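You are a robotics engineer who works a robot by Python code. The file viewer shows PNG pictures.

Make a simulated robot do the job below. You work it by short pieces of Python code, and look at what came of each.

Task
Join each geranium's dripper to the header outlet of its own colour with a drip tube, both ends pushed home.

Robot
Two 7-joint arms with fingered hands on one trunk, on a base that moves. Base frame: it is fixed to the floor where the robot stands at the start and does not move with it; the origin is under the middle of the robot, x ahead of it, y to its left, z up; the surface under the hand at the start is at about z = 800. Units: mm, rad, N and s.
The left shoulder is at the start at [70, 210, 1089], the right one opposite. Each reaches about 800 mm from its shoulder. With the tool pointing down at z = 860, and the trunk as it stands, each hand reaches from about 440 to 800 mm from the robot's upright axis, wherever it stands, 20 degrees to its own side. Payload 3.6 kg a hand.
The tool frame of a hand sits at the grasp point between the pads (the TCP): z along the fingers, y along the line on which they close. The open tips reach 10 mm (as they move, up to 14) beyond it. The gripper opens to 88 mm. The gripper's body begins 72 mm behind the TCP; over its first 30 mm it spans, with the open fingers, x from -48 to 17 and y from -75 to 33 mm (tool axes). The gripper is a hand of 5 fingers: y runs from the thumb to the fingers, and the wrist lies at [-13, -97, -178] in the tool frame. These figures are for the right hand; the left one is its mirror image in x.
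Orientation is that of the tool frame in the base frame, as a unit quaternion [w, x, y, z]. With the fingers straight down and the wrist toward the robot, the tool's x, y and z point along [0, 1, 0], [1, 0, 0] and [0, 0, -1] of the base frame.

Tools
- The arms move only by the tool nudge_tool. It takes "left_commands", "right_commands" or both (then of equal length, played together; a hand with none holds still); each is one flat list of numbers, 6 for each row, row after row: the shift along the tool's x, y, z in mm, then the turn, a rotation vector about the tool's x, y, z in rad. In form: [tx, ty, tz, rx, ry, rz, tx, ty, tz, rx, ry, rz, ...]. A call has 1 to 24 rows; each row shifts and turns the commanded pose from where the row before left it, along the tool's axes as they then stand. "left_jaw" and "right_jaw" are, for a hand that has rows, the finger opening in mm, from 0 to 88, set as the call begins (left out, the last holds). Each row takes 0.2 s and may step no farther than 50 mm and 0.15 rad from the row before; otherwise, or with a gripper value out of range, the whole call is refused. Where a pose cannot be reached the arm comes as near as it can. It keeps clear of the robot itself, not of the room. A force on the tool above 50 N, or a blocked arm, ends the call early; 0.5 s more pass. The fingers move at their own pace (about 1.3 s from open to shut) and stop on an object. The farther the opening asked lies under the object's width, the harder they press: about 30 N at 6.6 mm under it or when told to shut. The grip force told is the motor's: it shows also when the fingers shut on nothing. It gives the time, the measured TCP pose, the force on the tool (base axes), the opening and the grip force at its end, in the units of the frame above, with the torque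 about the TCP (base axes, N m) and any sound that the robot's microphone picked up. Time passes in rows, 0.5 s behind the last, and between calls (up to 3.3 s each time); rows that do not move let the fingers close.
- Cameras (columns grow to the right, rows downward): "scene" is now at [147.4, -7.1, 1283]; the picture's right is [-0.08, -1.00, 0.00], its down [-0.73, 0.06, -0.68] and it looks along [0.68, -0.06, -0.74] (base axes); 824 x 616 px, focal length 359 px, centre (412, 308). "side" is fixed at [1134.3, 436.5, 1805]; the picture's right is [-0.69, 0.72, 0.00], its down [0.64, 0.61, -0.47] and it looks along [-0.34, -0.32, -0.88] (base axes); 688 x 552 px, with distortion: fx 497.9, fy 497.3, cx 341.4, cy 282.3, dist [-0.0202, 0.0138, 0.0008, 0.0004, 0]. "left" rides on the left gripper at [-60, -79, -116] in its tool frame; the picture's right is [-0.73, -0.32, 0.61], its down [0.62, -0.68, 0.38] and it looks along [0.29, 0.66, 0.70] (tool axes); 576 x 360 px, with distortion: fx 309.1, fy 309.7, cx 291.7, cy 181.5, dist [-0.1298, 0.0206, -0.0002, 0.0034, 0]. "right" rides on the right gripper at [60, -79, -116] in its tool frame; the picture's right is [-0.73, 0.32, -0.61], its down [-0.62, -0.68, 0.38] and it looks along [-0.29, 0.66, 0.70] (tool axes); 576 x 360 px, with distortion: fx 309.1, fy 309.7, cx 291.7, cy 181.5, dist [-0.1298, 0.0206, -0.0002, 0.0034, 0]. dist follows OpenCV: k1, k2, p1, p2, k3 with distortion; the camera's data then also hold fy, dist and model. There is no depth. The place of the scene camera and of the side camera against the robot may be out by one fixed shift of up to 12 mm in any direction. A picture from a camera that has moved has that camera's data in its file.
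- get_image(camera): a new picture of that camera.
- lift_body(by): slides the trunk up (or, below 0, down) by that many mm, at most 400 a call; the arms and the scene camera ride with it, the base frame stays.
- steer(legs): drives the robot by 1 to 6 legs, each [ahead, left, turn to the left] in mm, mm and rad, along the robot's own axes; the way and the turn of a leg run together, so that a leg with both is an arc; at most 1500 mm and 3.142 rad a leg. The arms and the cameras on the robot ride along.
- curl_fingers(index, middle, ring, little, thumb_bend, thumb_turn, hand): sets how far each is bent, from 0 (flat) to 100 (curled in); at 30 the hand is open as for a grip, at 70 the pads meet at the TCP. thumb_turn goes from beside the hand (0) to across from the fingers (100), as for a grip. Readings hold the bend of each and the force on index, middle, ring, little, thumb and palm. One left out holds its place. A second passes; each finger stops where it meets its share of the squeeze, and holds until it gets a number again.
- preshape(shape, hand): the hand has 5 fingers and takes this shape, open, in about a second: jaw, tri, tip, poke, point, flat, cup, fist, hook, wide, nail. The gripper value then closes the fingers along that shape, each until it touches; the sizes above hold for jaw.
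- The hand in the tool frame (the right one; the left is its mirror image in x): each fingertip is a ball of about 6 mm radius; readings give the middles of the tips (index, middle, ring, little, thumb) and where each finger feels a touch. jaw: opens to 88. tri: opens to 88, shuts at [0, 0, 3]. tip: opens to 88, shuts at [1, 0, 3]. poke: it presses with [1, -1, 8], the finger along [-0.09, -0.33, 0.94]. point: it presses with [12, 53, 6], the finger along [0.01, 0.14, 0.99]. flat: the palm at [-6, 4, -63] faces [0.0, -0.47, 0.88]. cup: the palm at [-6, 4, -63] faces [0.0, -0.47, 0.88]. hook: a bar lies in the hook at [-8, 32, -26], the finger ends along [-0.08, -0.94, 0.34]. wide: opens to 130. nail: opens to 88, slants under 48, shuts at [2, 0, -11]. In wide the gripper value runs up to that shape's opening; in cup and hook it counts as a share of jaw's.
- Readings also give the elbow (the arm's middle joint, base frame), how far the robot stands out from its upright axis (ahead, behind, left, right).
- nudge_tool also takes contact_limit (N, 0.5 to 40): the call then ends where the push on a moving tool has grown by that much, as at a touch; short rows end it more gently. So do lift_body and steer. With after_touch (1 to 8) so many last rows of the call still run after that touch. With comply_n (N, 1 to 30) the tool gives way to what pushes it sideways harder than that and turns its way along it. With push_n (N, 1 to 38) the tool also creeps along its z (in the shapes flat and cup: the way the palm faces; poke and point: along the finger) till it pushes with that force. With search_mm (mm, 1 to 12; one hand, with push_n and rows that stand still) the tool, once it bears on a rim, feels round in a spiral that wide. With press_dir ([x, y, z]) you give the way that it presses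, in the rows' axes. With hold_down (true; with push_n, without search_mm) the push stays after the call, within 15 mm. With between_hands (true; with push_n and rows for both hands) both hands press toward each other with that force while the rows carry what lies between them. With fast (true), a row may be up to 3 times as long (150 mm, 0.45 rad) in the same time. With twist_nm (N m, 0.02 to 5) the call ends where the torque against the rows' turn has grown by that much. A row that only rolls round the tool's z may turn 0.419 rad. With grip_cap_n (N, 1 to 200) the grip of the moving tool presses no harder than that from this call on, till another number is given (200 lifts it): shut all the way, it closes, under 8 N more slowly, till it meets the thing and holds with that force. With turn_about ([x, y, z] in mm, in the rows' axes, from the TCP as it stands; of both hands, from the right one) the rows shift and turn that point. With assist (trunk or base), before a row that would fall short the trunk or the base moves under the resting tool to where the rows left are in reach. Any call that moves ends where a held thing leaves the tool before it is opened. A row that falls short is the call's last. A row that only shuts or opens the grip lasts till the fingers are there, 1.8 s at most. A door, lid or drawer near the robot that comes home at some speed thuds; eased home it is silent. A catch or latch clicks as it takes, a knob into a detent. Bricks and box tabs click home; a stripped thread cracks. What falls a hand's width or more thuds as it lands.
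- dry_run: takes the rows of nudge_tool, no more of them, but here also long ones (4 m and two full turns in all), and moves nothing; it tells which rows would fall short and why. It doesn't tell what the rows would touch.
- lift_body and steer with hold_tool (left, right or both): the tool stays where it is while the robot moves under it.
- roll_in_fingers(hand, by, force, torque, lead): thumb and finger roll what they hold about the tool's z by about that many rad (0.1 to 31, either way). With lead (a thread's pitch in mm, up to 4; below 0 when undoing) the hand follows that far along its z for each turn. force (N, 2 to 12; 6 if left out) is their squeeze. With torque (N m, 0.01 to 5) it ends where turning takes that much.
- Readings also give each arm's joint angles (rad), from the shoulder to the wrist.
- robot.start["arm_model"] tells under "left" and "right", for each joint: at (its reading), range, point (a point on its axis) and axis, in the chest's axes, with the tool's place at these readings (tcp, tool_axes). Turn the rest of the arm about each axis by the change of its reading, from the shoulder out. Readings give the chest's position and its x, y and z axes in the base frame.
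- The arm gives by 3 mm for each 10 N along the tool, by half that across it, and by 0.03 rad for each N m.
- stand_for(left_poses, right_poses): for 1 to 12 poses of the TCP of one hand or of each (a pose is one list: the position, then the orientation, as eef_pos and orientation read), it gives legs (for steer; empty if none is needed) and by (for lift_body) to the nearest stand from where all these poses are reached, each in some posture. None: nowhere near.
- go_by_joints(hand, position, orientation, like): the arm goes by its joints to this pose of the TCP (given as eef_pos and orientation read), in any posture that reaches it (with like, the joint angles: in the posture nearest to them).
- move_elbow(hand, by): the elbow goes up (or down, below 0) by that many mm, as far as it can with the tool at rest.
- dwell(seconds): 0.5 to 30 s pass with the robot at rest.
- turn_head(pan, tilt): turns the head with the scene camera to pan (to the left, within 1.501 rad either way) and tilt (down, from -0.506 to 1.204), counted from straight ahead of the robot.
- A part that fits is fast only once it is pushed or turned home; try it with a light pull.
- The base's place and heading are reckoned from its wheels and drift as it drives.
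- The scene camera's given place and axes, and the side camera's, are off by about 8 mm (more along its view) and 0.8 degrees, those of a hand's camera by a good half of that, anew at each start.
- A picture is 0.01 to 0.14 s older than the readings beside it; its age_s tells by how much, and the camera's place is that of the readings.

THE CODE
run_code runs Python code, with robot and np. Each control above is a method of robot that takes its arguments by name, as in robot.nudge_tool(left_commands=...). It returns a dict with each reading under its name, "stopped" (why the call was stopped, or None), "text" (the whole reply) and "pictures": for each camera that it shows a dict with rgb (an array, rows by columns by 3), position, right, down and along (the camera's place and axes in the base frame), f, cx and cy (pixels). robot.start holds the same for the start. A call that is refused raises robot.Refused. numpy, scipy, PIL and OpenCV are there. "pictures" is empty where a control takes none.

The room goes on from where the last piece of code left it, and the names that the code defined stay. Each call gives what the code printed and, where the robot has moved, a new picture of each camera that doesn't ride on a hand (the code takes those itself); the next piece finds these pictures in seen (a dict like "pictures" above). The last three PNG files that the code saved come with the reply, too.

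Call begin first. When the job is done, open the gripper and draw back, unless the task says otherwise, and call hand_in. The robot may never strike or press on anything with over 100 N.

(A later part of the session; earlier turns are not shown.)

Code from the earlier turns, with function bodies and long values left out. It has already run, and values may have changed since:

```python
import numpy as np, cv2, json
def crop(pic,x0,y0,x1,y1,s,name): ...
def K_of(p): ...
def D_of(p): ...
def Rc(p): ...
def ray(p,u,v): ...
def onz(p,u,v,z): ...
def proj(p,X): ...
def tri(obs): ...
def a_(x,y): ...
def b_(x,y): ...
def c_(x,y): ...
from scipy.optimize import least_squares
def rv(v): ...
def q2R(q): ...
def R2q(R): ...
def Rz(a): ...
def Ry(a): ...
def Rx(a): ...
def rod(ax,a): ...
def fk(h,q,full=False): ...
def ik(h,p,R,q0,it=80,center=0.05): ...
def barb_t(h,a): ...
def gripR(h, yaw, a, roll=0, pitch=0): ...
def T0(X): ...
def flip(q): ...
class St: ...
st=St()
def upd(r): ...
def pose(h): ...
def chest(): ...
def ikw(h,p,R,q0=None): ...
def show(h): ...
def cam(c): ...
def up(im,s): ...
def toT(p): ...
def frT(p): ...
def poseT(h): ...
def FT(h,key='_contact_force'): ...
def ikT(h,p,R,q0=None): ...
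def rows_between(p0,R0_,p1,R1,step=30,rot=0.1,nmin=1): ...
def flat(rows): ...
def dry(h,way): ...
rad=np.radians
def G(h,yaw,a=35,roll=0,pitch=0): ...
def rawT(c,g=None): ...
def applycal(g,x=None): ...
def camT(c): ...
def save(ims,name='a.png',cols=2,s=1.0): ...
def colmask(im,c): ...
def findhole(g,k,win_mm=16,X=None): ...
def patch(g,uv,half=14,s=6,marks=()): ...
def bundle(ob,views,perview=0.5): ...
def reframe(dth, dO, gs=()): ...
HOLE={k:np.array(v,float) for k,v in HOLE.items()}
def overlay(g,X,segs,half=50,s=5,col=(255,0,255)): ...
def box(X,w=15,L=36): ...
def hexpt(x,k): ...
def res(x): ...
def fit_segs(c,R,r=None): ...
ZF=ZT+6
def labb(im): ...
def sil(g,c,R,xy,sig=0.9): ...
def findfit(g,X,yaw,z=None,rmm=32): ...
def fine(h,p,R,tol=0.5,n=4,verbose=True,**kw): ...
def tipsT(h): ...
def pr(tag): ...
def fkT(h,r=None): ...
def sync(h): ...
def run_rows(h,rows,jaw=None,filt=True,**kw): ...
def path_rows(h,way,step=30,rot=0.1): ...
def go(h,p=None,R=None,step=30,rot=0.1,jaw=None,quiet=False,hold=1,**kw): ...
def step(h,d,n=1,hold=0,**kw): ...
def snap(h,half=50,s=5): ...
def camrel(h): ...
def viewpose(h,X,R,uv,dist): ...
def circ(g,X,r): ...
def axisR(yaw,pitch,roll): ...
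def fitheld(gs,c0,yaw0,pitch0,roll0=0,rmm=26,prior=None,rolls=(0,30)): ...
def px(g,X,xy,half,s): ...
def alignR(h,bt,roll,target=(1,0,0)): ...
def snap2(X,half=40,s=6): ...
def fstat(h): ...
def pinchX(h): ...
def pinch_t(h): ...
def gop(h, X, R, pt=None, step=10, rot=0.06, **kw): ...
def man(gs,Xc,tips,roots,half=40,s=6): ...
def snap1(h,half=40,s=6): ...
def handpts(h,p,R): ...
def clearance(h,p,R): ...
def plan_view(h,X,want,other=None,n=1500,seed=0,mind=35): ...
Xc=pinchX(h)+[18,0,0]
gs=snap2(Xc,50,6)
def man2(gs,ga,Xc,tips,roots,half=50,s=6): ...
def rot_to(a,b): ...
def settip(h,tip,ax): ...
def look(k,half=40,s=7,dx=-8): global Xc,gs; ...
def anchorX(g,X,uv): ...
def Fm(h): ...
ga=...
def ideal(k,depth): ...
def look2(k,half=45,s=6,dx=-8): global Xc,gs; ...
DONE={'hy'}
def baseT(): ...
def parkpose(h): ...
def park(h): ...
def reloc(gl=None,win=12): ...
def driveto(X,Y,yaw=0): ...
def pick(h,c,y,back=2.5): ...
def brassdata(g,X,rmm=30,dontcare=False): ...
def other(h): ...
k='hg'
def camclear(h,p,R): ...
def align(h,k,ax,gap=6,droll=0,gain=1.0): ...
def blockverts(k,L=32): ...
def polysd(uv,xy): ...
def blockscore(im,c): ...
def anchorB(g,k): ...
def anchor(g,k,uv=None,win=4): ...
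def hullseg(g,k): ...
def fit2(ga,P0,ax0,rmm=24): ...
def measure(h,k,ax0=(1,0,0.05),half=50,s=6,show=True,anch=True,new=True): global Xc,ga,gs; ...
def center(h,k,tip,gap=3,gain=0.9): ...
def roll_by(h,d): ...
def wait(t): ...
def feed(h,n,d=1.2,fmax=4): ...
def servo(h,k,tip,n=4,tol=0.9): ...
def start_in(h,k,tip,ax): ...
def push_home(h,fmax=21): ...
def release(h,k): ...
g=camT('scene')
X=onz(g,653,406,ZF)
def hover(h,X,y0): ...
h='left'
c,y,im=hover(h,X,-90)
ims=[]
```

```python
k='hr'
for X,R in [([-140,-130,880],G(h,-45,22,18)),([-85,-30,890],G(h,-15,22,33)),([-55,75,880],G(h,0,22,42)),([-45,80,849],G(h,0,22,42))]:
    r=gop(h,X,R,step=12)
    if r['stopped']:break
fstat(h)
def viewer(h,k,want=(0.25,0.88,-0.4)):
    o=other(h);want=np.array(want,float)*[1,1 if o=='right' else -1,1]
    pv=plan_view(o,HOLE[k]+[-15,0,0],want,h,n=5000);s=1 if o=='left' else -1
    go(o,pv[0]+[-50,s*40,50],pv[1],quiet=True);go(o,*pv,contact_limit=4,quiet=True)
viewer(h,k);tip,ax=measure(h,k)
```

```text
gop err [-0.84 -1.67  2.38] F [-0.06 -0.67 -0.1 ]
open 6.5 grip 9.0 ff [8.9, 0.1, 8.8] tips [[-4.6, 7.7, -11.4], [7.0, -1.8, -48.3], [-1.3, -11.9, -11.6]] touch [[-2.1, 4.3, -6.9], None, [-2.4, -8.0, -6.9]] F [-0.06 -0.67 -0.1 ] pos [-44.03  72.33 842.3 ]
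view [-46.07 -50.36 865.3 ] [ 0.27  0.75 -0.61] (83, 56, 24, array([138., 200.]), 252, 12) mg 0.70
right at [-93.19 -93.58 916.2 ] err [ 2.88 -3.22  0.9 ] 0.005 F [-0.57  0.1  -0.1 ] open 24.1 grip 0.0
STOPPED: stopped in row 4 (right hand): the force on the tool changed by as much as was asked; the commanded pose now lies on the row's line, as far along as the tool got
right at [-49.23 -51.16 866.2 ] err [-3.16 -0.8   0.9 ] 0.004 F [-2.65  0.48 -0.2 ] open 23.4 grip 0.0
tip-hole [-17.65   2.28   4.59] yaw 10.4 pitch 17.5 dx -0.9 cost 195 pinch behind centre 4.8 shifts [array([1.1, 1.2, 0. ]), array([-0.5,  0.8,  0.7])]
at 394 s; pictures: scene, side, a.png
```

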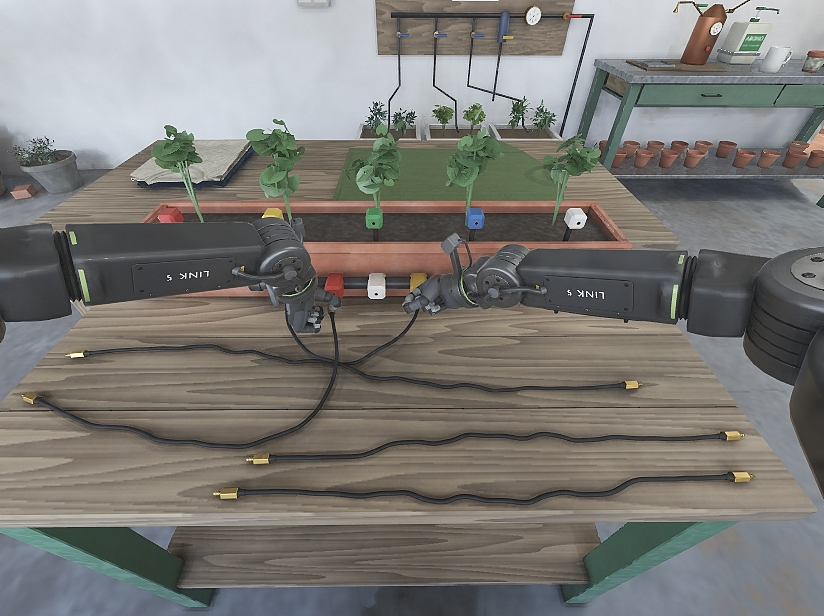

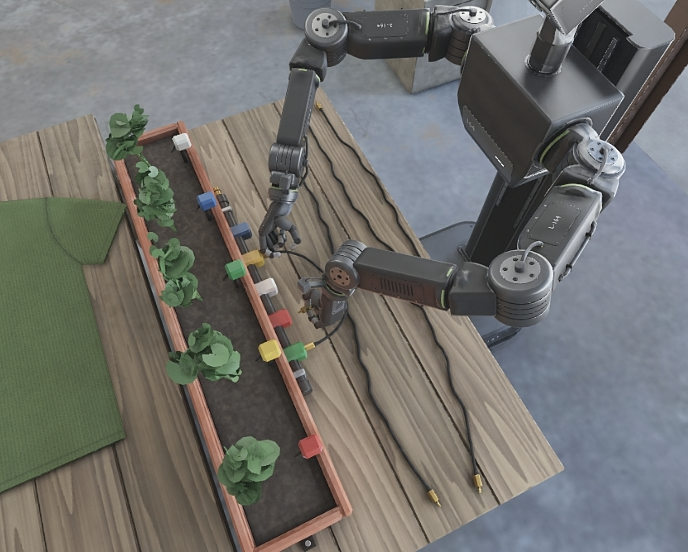

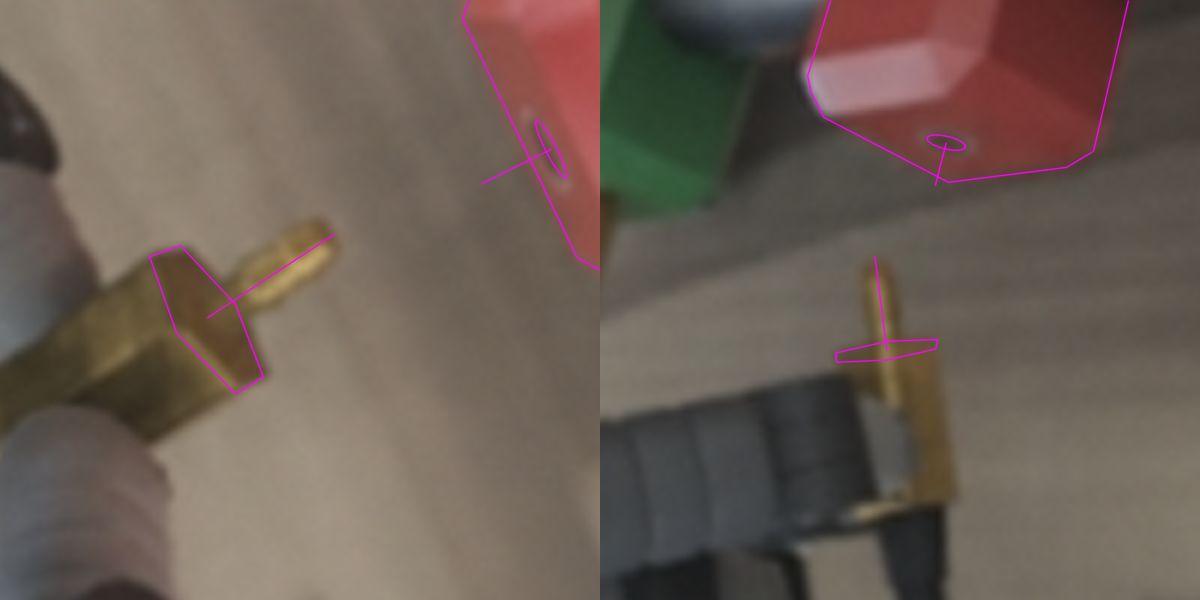

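```python
step('right',[-14,0,14],n=2,hold=1);print(FT('right'))
_clear0=clearance
def clearance(h,p,R):
    d=_clear0(h,p,R);P_,rr=handpts(h,p,R)
    extra=p+np.array([[0,25,-11],[0,45,-25],[0,-35,-11],[-20*(1 if h=='right' else -1),40,-25]])@R.T;P_=np.vstack([P_,extra]);rr=np.r_[rr,[8,9,9,9]]
    for kk in DONE:
        seg=HOLE[kk]+np.array([[-10,0,0],[-25,0,0],[-45,0,-3],[-70,0,-12]])
        d=min(d,(np.linalg.norm(P_[:,None]-seg[None],axis=2)-rr[:,None]-8).min())
    return d
align(h,k,ax,gap=10,droll=8,gain=0.75);wait(2.5);tip,ax=measure(h,k);fstat(h)
```

```text
[-0.2   0.24  0.1 ]
end ik 0.0 0.32 cam [ 45.21 118.8  980.53] clear 46 lean 7
tip-hole [-11.2   -0.08  -0.26] yaw 4.1 pitch -0.5 dx -1.3 cost 200 pinch behind centre 4.9 shifts [array([ 1.7,  0.5, -0.3]), array([ 0.2, -0.9, -0.9])]
open 5.4 grip 9.3 ff [8.5, 0.0, 8.5] tips [[-3.0, 7.5, -9.6], [7.0, -1.8, -48.3], [-2.0, -12.4, -11.6]] touch [[-1.7, 3.9, -7.2], None, [-1.8, -8.1, -7.5]] F [-0.17 -0.39 -0.1 ] pos [-39.3   72.87 845.9 ]
at 400 s; pictures: scene, side, a.png
```

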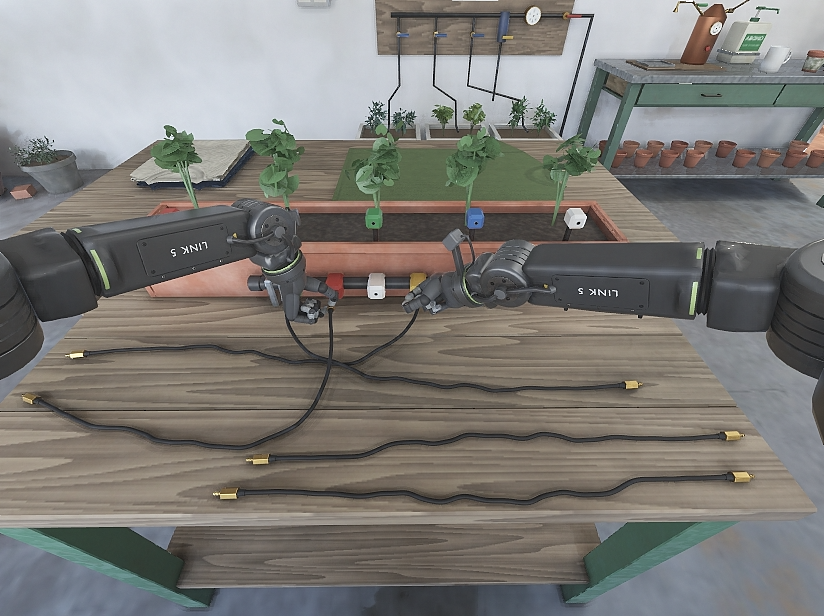

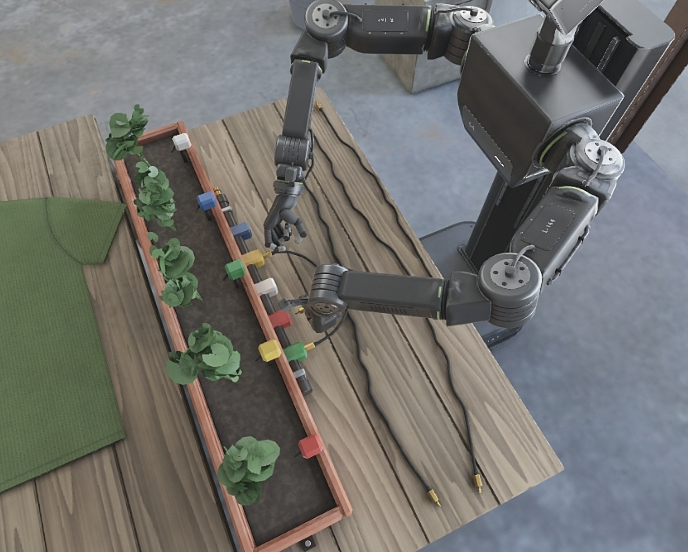

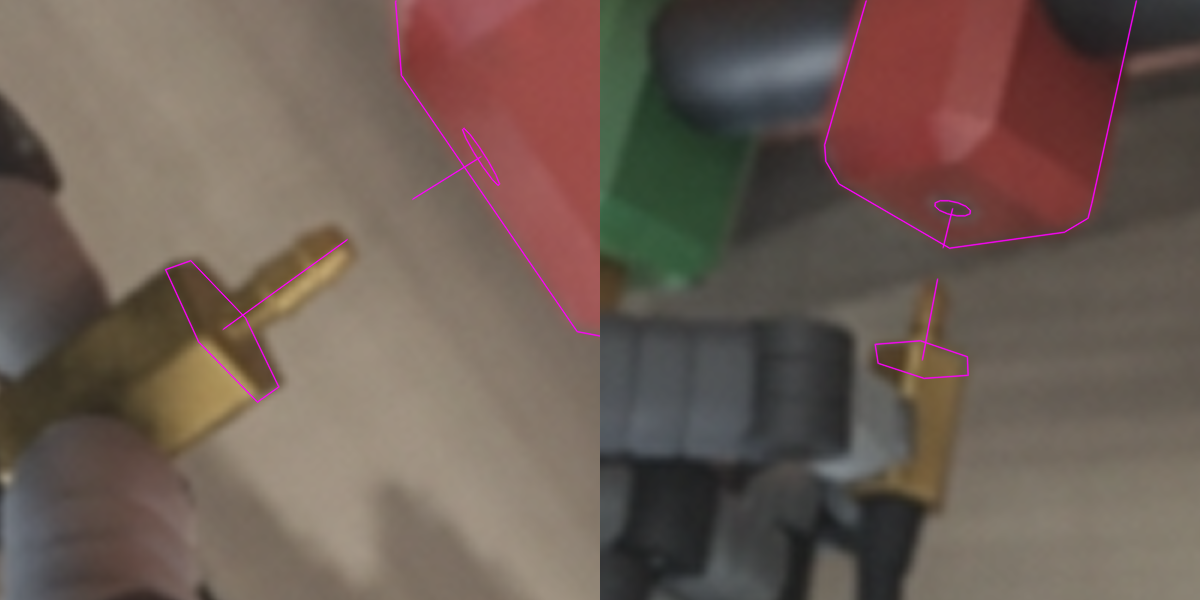

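```python
align(h,k,ax,gap=6,gain=0.7);wait(1.0);tip,ax=measure(h,k)
tip,ax,ok=servo(h,k,tip)
def look2(k,half=45,s=6,dx=-8):
    global gs,Xc
    Xc=HOLE[k]+[dx,0,0];gs=[camT('left'),camT('right')];save([overlay(anchorB(g,k),Xc,ideal(k,0),half,s) for g in gs],'a.png')
if ok: start_in(h,k,tip,ax);feed(h,3,1.2,6);fstat(h);look2(k)
```

```text
end ik 0.0 0.32 cam [ 47.33 117.43 981.73] clear 48 lean 5
tip-hole [-6.1   0.13  0.25] yaw 0.8 pitch 2.1 dx -1.5 cost 209 pinch behind centre 3.1 shifts [array([ 0.2, -0.3,  0.1]), array([ 0.3, -0.6, -0.6])]
tip-hole [-3.72  0.26  0.3 ] yaw 0.3 pitch 3.2 dx -1.7 cost 214 pinch behind centre 3.7 shifts [array([-0.3,  0.1,  0. ]), array([ 0.3, -0.7, -0.6])]
-0.3/0.8 F[0.2, -0.2, -0.5] | 0.9/1.4 F[0.1, -0.0, -0.1] | 2.1/3.2 F[-0.8, 0.3, -0.6] | 3.3/3.4 F[-3.0, 0.1, -0.9] | 4.5/5.0 F[-3.5, 1.2, -0.9] | 5.7/4.8 F[-4.5, 0.9, -1.0]
6.9/4.8 F[-5.4, 0.8, -0.7] | 8.1/8.0 F[-5.0, 1.1, -0.7] | 9.3/8.2 F[-4.6, 0.7, -0.6]
open 5.5 grip 9.4 ff [8.3, 0.0, 7.3] tips [[-3.4, 7.3, -10.0], [7.0, -1.8, -48.3], [-2.7, -11.1, -10.7]] touch [[-2.2, 4.2, -6.9], None, [0.1, -8.2, -7.4]] F [-3.51  1.32 -1.1 ] pos [-19.8   75.38 844.5 ]
at 413 s; pictures: scene, side, a.png
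```

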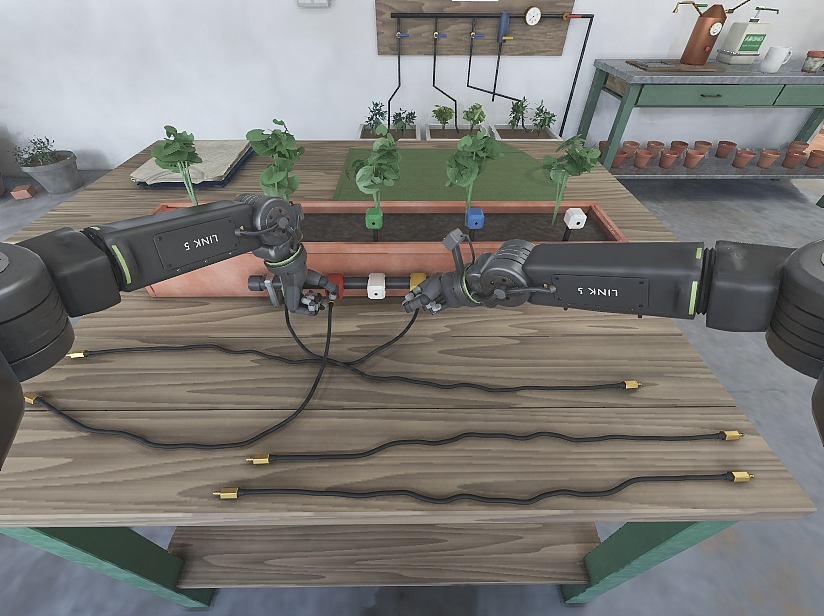

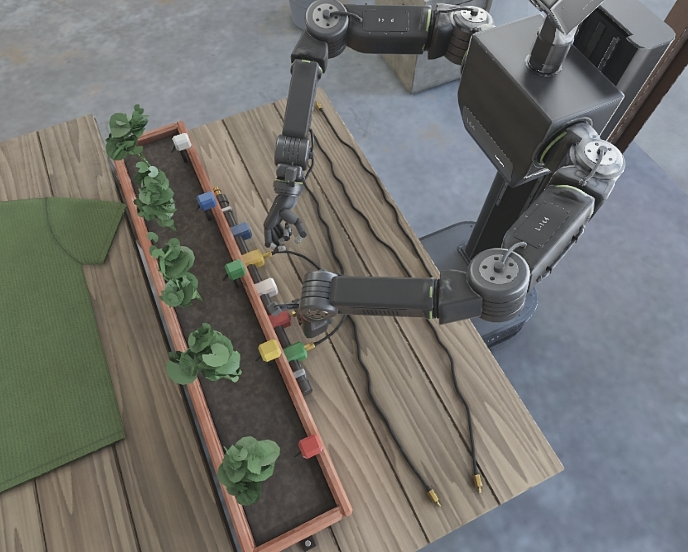

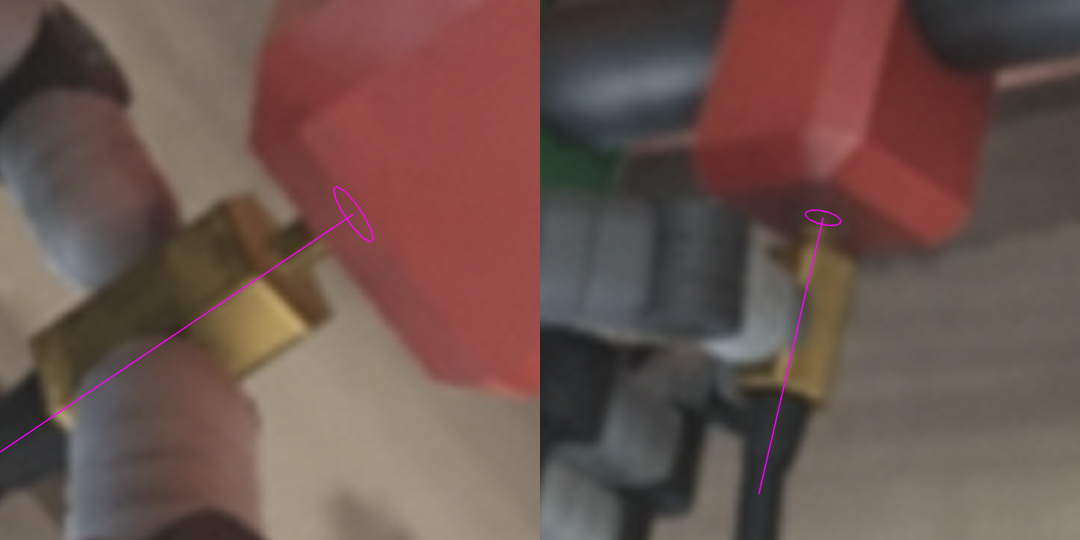

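```python
step(h,[0,0.3,0],hold=3,filt=False,jaw=0,grip_cap_n=16);fstat(h)
feed(h,4,1.2,8.5);fstat(h);look2(k)
```

```text
open 4.3 grip 16.4 ff [14.3, 0.1, 13.6] tips [[-2.9, 7.9, -9.7], [7.0, -1.8, -48.3], [-2.7, -11.1, -10.7]] touch [[-1.8, 4.3, -7.7], None, [-0.3, -6.5, -6.6]] F [-6.56  0.04  0.9 ] pos [-19.66  77.25 846.1 ]
10.5/8.7 F[-7.1, 0.8, -0.1] | 11.7/9.1 F[-7.1, 0.7, 0.1] | 12.9/10.9 F[-10.3, 1.6, -0.2]
open 4.2 grip 15.8 ff [16.7, 0.1, 15.5] tips [[-2.9, 7.9, -9.7], [7.0, -1.8, -48.3], [-1.0, -10.7, -11.3]] touch [[-0.8, 4.3, -6.9], None, [1.5, -7.0, -6.7]] F [-11.89   2.48   0.4 ] pos [-17.08  76.11 843.8 ]
at 416 s; pictures: scene, side, a.png
```

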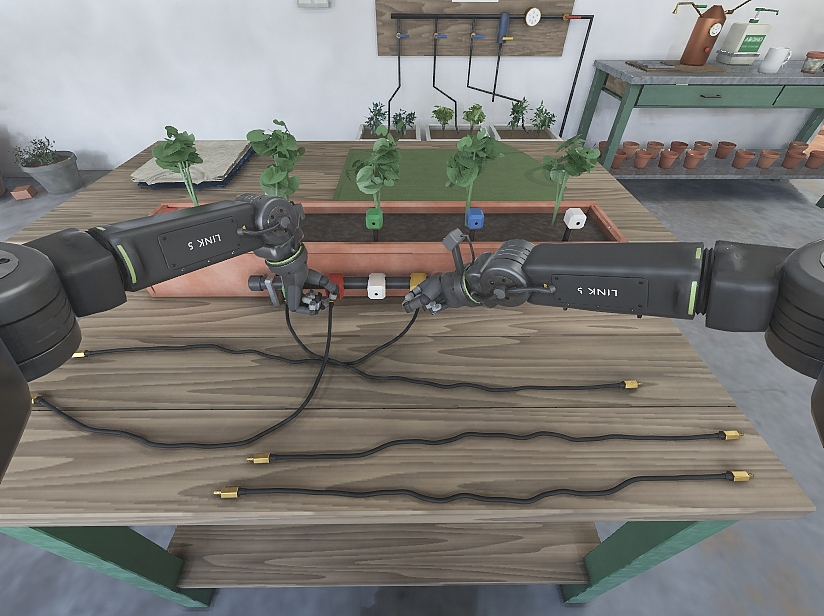

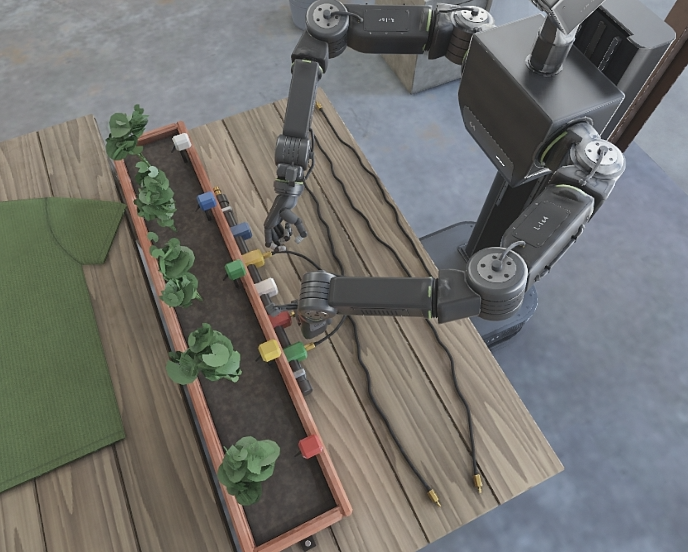

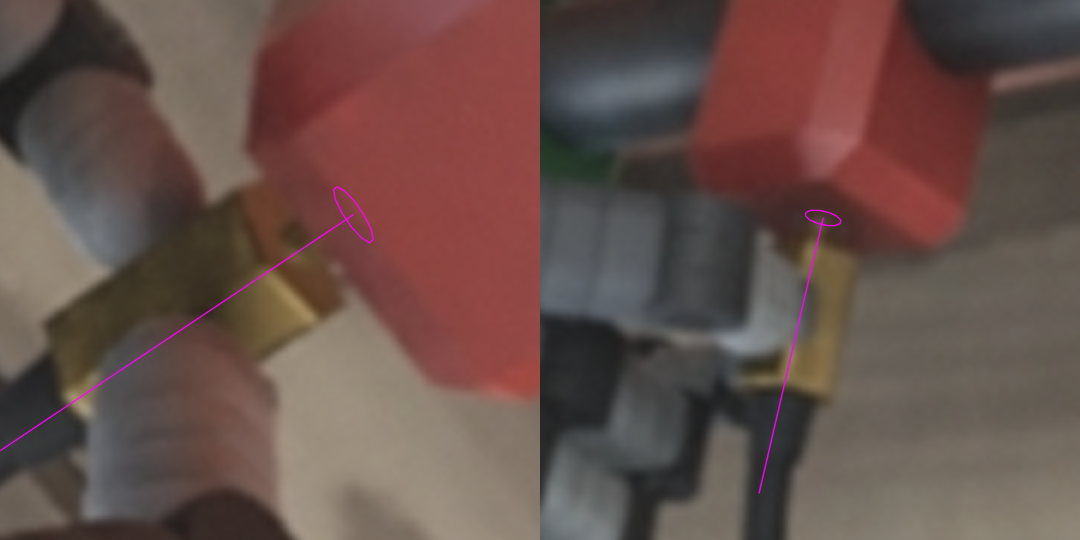

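```python
print('moment',FT(h,'_moment'),'expected',np.cross((HOLE[k]+[-15,0,0]-poseT(h)[0])/1000,Fm(h)),st.r[h+'_finger forces'])
def unload(h):
    for i in range(10):
        F=Fm(h)
        if F[0]>-1.2:break
        step(h,[max(-2.5,F[0]*0.4),0,0],hold=3,filt=False)
    print('unloaded',Fm(h),pinchX(h))
unload(h)
step(h,[0,0,0],n=4,jaw=20,filt=False);fstat(h);look2(k)
```

```text
moment [-0.03 -0.04  0.1 ] expected [-0.01 -0.07  0.04] [16.7, 0.1, 0.0, 0.1, 15.5, 0.0]
unloaded [0.29 0.63 0.15] [-16.48  81.37 852.88]
open 20.5 grip 0.1 ff [0.0, 0.0, 0.0] tips [[-2.1, 16.1, -10.0], [7.1, -3.0, -40.1], [-1.9, -16.0, -11.8]] touch None F [ 0.27 -0.43  0.5 ] pos [-18.01  75.21 845.8 ]
at 420 s; pictures: scene, side, a.png
```

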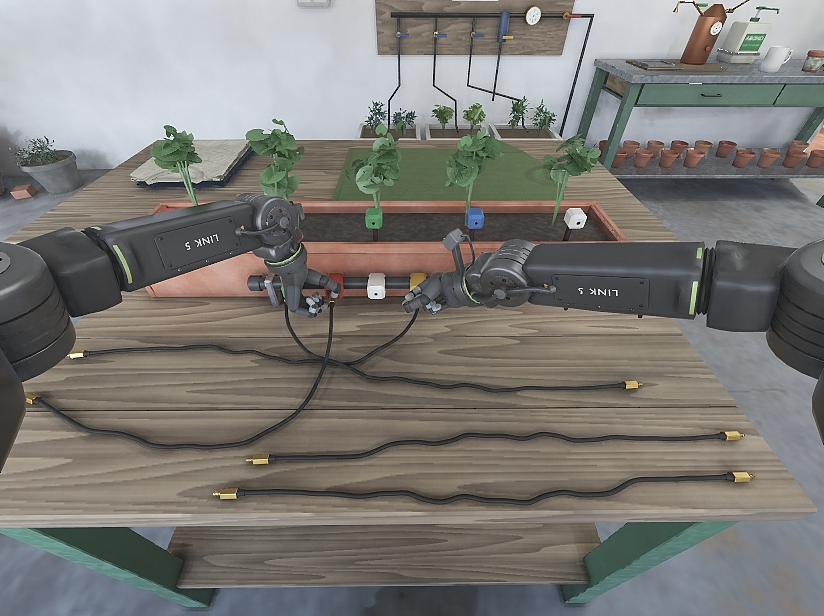

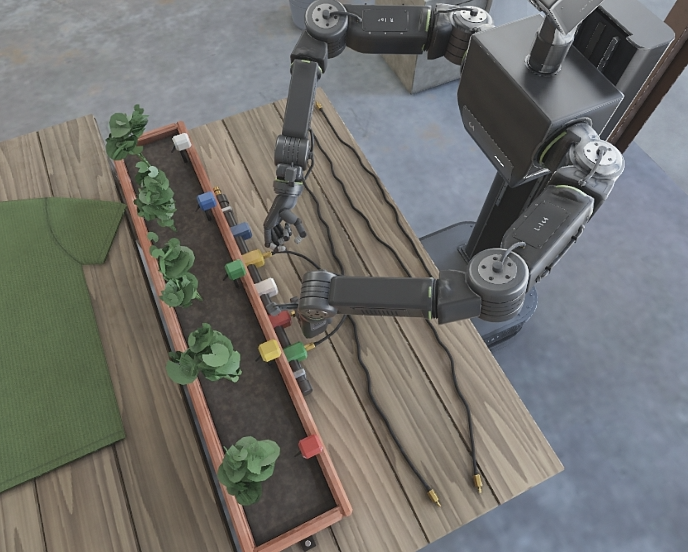

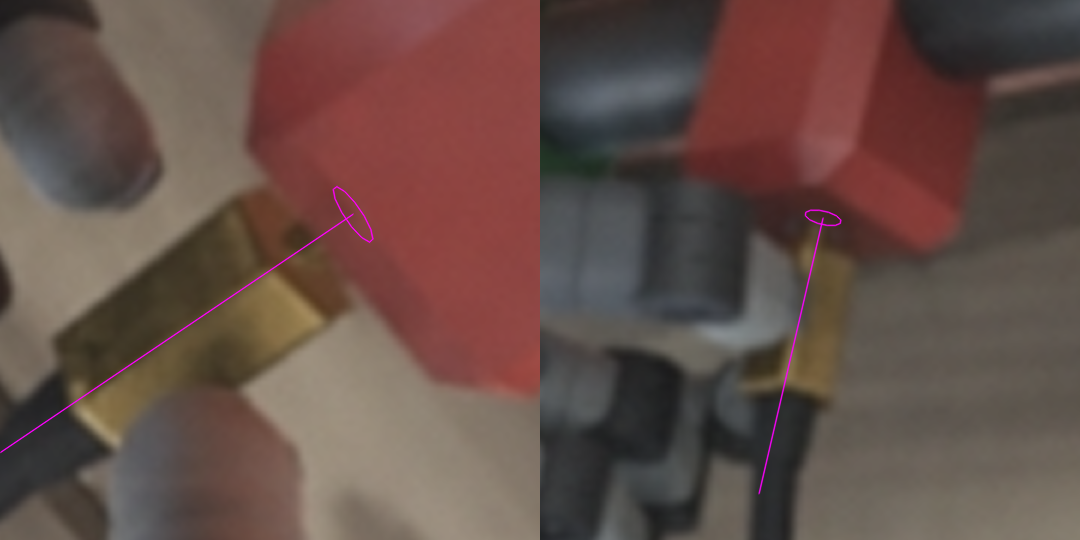

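```python
def regrip(h,k,X,R):
    pt=np.array([2.5*(1 if h=='right' else -1),-1.8,-11.0])
    gop(h,X,R,pt=pt,step=2,rot=0.03,contact_limit=3)
    step(h,[0,0,0],n=4,jaw=0,grip_cap_n=10,filt=False);fstat(h);print(pinchX(h),Fm(h))
regrip(h,k,HOLE[k]+[-20,0,0],G(h,0,20,45))
st.x0=st.cmd[h][0][0]-6
if push_home(h): release(h,k);DONE.add(k)
else: look2(k)
```

```text
open 7.2 grip 10.0 ff [8.8, 0.0, 7.2] tips [[-4.9, 8.1, -9.9], [6.6, -2.1, -47.7], [-1.9, -11.3, -12.1]] touch [[-5.5, 5.7, -7.3], None, [-2.4, -8.2, -8.3]] F [-2.94  2.61 -0.6 ] pos [-19.28  73.22 841.6 ]
[-19.85  80.24 850.84] [-0.51  0.96  0.49]
7.2/6.1 F[-5.0, 1.8, -0.1] | 8.4/5.6 F[-7.6, 0.7, 0.1]
9.6/5.8 F[-9.0, 0.2, 0.1] | 10.8/6.2 F[-11.9, 0.8, 0.7] | 12.0/7.0 F[-14.1, 1.7, 1.2] | 13.2/7.0 F[-16.5, 1.2, 0.2] | 14.4/8.7 F[-17.3, 2.0, -0.1] | 15.6/10.3 F[-16.6, 2.1, 1.8] | 16.8/10.8 F[-17.8, 2.1, 1.9] | 18.0/12.3 F[-19.8, 1.9, 1.5] | 19.2/12.6 F[-20.8, 2.6, -0.1] | 20.4/13.1 F[-21.5, 0.6, 1.3]
open 3.3 grip 30.3 ff [29.0, 0.0, 31.8] tips [[-3.3, 8.4, -9.2], [7.1, -1.8, -48.3], [3.9, -10.1, -13.4]] touch [[-1.2, 4.4, -5.4], None, [4.6, -5.8, -9.3]] F [-21.7    0.93   1.3 ] pos [-11.72  75.28 842.3 ]
at 437 s; pictures: scene, side, a.png
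```

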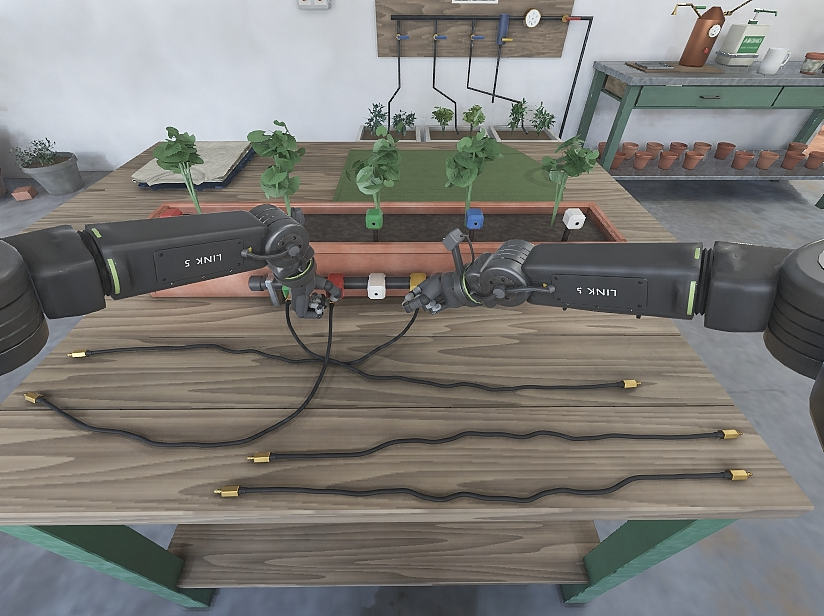

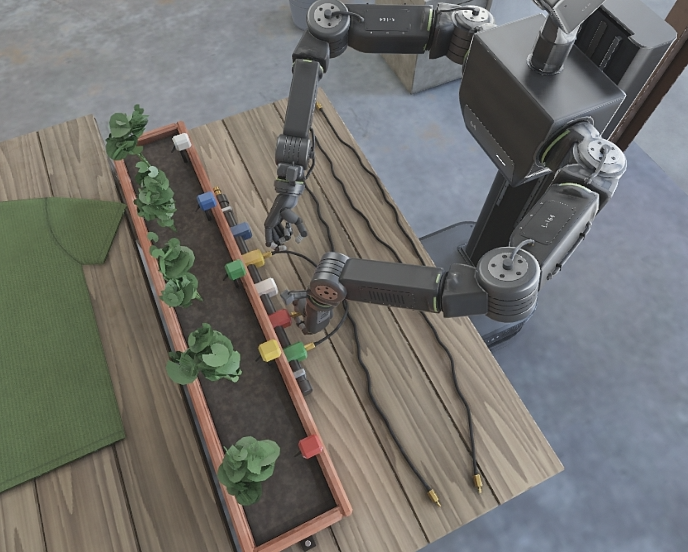

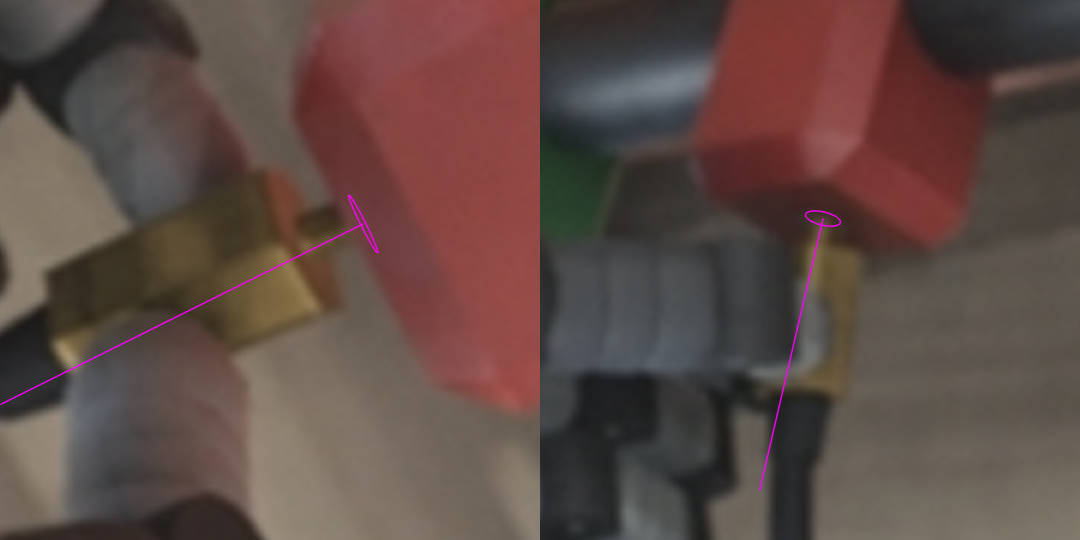

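```python
unload(h)
step(h,[0,0,0],n=4,jaw=26,filt=False)
R=st.cmd[h][1];step(h,-R[:,2]*10+[-8,0,0],n=3,hold=1,contact_limit=4)
def seated(k,depth0=6,show=True,cams=('left','right')):
    global gs,ga
    gs=[camT(c) for c in cams];ga=[anchorB(g,k) for g in gs]
    c0=HOLE[k]+[depth0-22,0,0];dat=[brassdata(g,c0+[-2,0,0],16,True) for g in ga];best=None
    for r0 in(0,20,40):
        x=np.array([depth0,0,0,r0,0,0.])
        def posef(x):
            Rf=axisR(x[1],x[2],x[3]);return HOLE[k]+[3,x[4],x[5]]+Rf@[x[0]-25,0,0],Rf
        for sig in(2.,0.9):
            s=least_squares(lambda x:np.concatenate([(sil(g,*posef(x),d[0],sig)-d[1])*d[2] for g,d in zip(ga,dat)]+[x[4:]/0.3]),x,x_scale=[1,3,3,10,1,1]);x=s.x
        if best is None or s.cost<best.cost:best=s
    x=best.x;print('depth %.1f yaw %.1f pitch %.1f roll %.0f off'%(x[0],x[1],x[2],x[3]%60),x[4:],'cost %.0f'%best.cost)
    if show: save([overlay(g,HOLE[k]+[-10,0,0],fit_segs(*posef(x))[:8],40,7) for g in ga],'a.png')
    return x,posef(x)
xs,(cf,Rf)=seated(k)
```

```text
unloaded [-0.52  0.45  2.42] [-16.2   81.28 849.45]
depth 7.1 yaw 0.5 pitch 5.6 roll 12 off [ 0.18 -0.24] cost 17
at 445 s; pictures: scene, side, a.png
```

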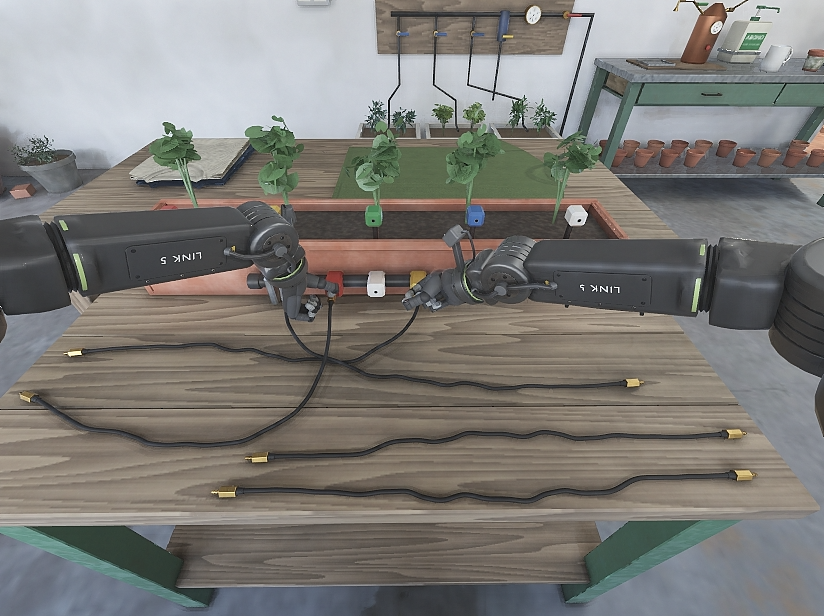

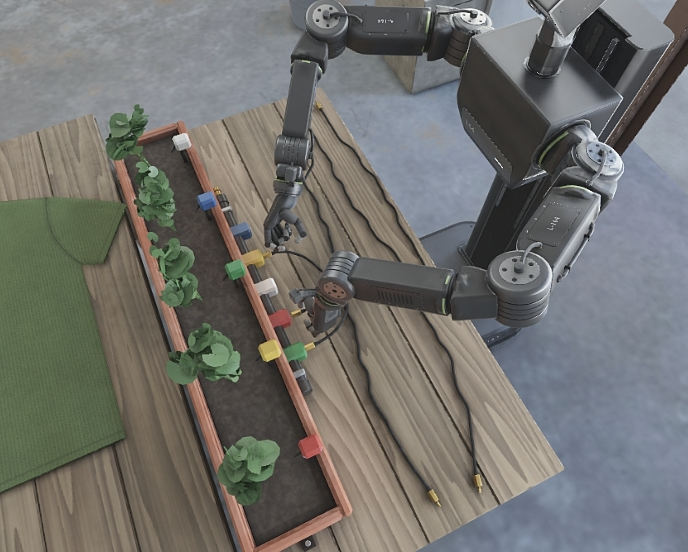

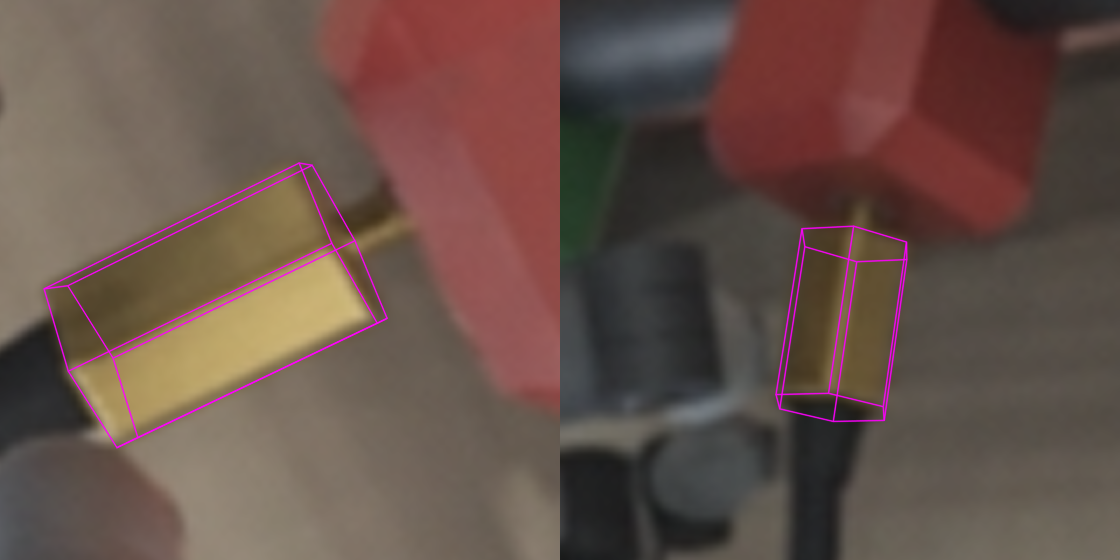

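```python
R=G(h,0,18,18);print(ikT(h,HOLE[k]+[-5,0,-10],R)[1:3],camclear(h,HOLE[k]+[0,0,-10],R))
Xg=cf-2.5*Rf[:,0]+1.0*R[:,2]
gop(h,Xg-R[:,2]*14,R,step=5,rot=0.05,contact_limit=3)
regrip(h,k,Xg,R)
e=(HOLE[k]-(cf-2.5*Rf[:,0]))*[0,1,1];step(h,e,n=2,hold=3,filt=False);print(Fm(h));fstat(h);look2(k)
```

```text
(np.float64(3.0368405889789253e-13), np.float64(0.2144085766877879)) (array([ 26.53,  46.36, 988.51]), np.float64(39.417191969940845))
open 7.1 grip 9.9 ff [8.7, 0.0, 7.6] tips [[-4.0, 7.0, -11.1], [7.1, -2.8, -47.8], [-1.2, -11.8, -11.6]] touch [[-4.4, 3.9, -10.6], None, [-2.4, -7.8, -12.8]] F [-2.17  0.34  0.4 ] pos [-17.05  76.87 836.2 ]
[-17.99  78.16 847.98] [-0.77  0.55  0.06]
[-2.09  0.02 -1.28]
open 6.5 grip 9.8 ff [8.2, 0.0, 7.4] tips [[-4.3, 7.2, -9.4], [6.6, -2.4, -49.0], [-1.2, -11.8, -11.6]] touch [[-4.6, 3.8, -9.8], None, [-1.7, -8.1, -12.3]] F [-1.   -0.17 -1.8 ] pos [-14.88  77.92 838.8 ]
at 453 s; pictures: scene, side, a.png
```

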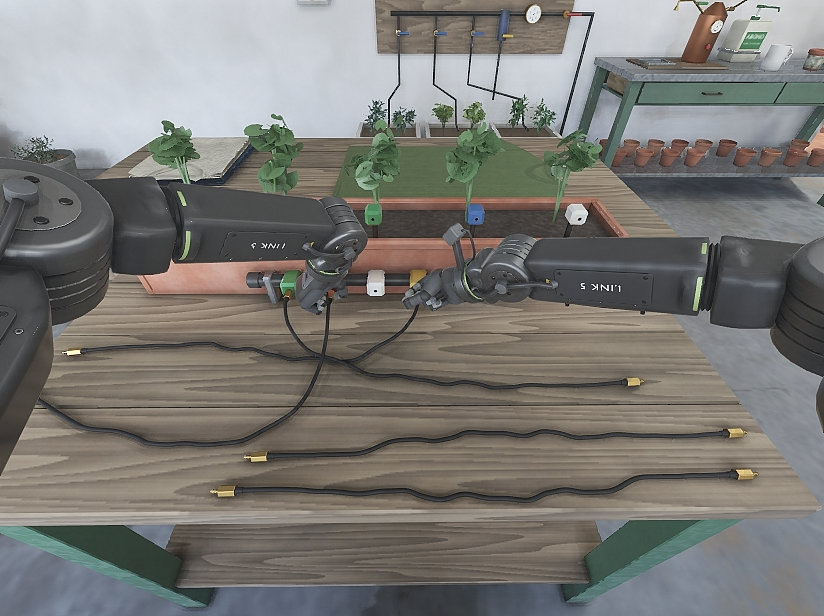

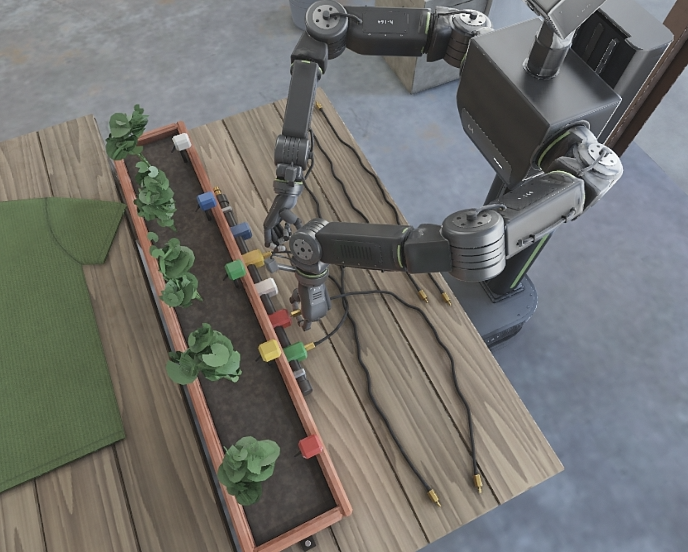

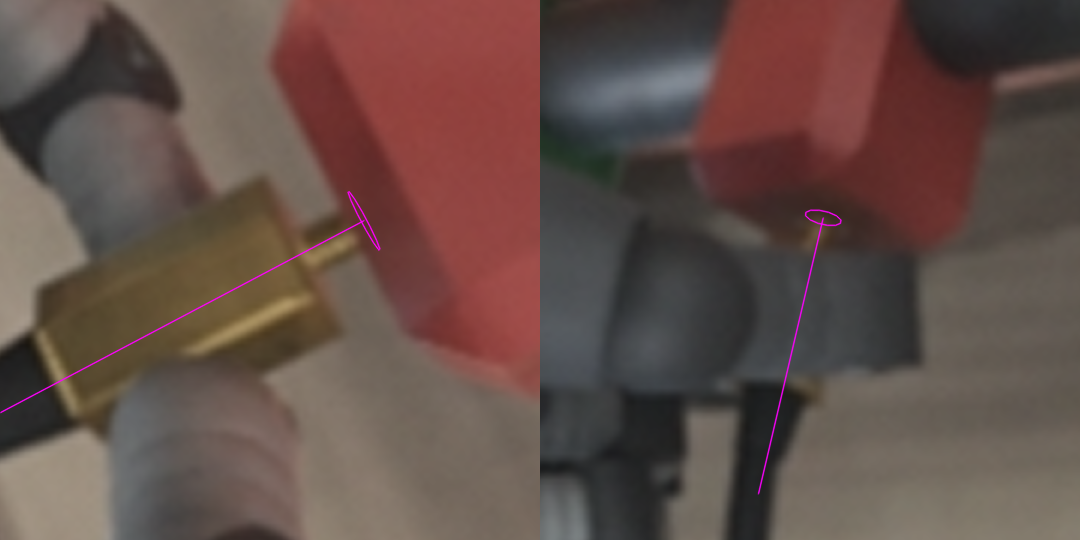

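```python
st.x0=st.cmd[h][0][0]-7
if push_home(h,fmax=23): release(h,k);DONE.add(k)
else: look2(k)
```

```text
8.2/8.7 F[-3.0, -0.7, -0.4] | 9.4/8.5 F[-5.0, 0.0, -0.6] | 10.6/8.8 F[-7.1, -0.2, -1.0] | 11.8/9.4 F[-9.9, 0.4, -1.3]
  > heard: snap
13.0/9.9 F[-11.2, 0.0, -0.8] | 14.2/10.1 F[-13.5, 0.6, -1.6] | 15.4/11.1 F[-13.4, 0.1, -1.2]
open 4.1 grip 30.3 ff [27.2, 0.1, 27.3] tips [[-3.5, 7.7, -10.5], [6.6, -2.4, -49.0], [-1.7, -10.4, -13.0]] touch [[-3.3, 5.5, -9.9], None, [-2.0, -6.1, -12.0]] F [-11.02  -0.62  -1.1 ] pos [-12.18  77.57 837.9 ]
16.4/12.9 F[-11.7, -0.5, -1.5] | 17.4/13.4 F[-12.9, 0.1, -2.4]
pull 12.9:-10.9 12.6:-6.3 12.1:-3.5 12.8:-1.1 10.8:3.2
at 472 s; pictures: scene, side, a.png
```

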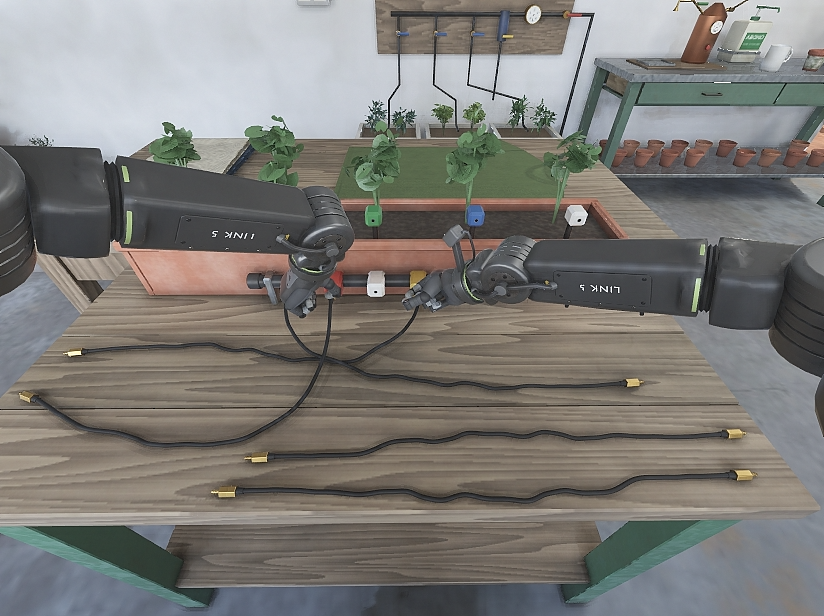

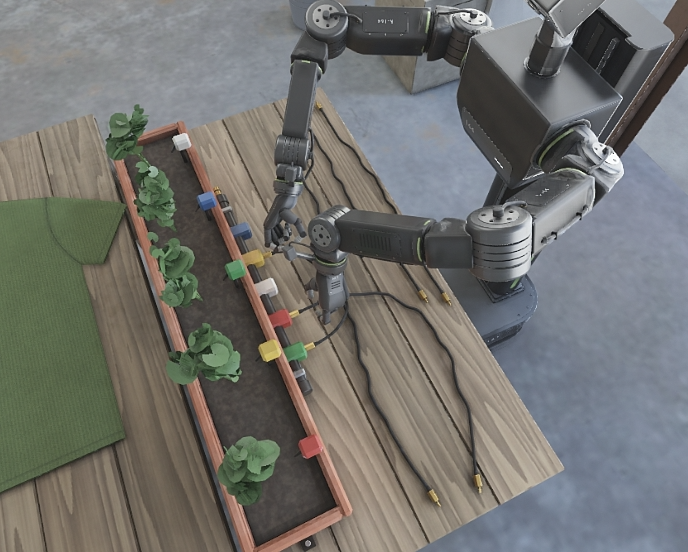

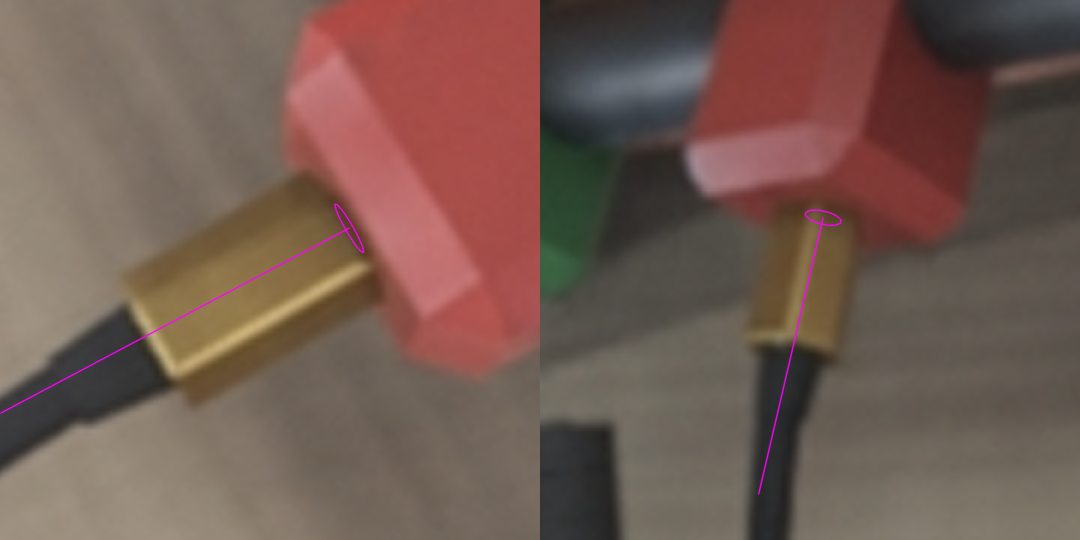

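```python
g=camT('scene');X=onz(g,258,457,ZF);print(X)
park('right');park('left')
driveto(-690,190);reloc()
h='right';print(ikT(h,X+[0,0,-11],G(h,90,0,0))[1:3])
c,y,im=hover(h,X,90)
save([im],'a.png',s=1.3)
```

```text
[-292.35  140.83  806.3 ]
right at [-91.73 -50.77 936.6 ] err [-1.73  1.07 -3.4 ] 0.003 F [ 0.6  -0.73 -0.6 ] open 24.4 grip 0.1
right at [-217.9  -319.16 1040.  ] err [3.13 1.13 0.  ] 0.006 F [-0.09 -0.04  0.4 ] open 24.4 grip 0.1
left at [-218.87  200.59 1042.  ] err [2.16 0.88 2.  ] 0.007 F [-0.04  0.09  0.9 ] open 24.8 grip 0.0
reloc [-2.07  3.92] deg 0.13 n [6, 4, 7] bad 0
reloc [ 0. -0.] deg 0.00 n [6, 4, 7] bad 0
base (array([-681.2 ,  189.62]), np.float64(-0.009133521387975574))
(np.float64(1.3991687236074542e-13), np.float64(0.20112055570076937))
  > right hand out of reach, approached as far as the arm can: row 6 (row 6: joint 4 at its end (1 is at the shoulder); short by 10.0 mm and 0.017 rad)
right at [-279.2    39.21  931.2 ] err [ 23.15 -66.62  64.9 ] 0.160 F [-0.17 -1.24  0.6 ] open 24.4 grip 0.1
seen [-291.4   139.44  806.3 ] 91.9 4
at 485 s; pictures: scene, side, a.png
```

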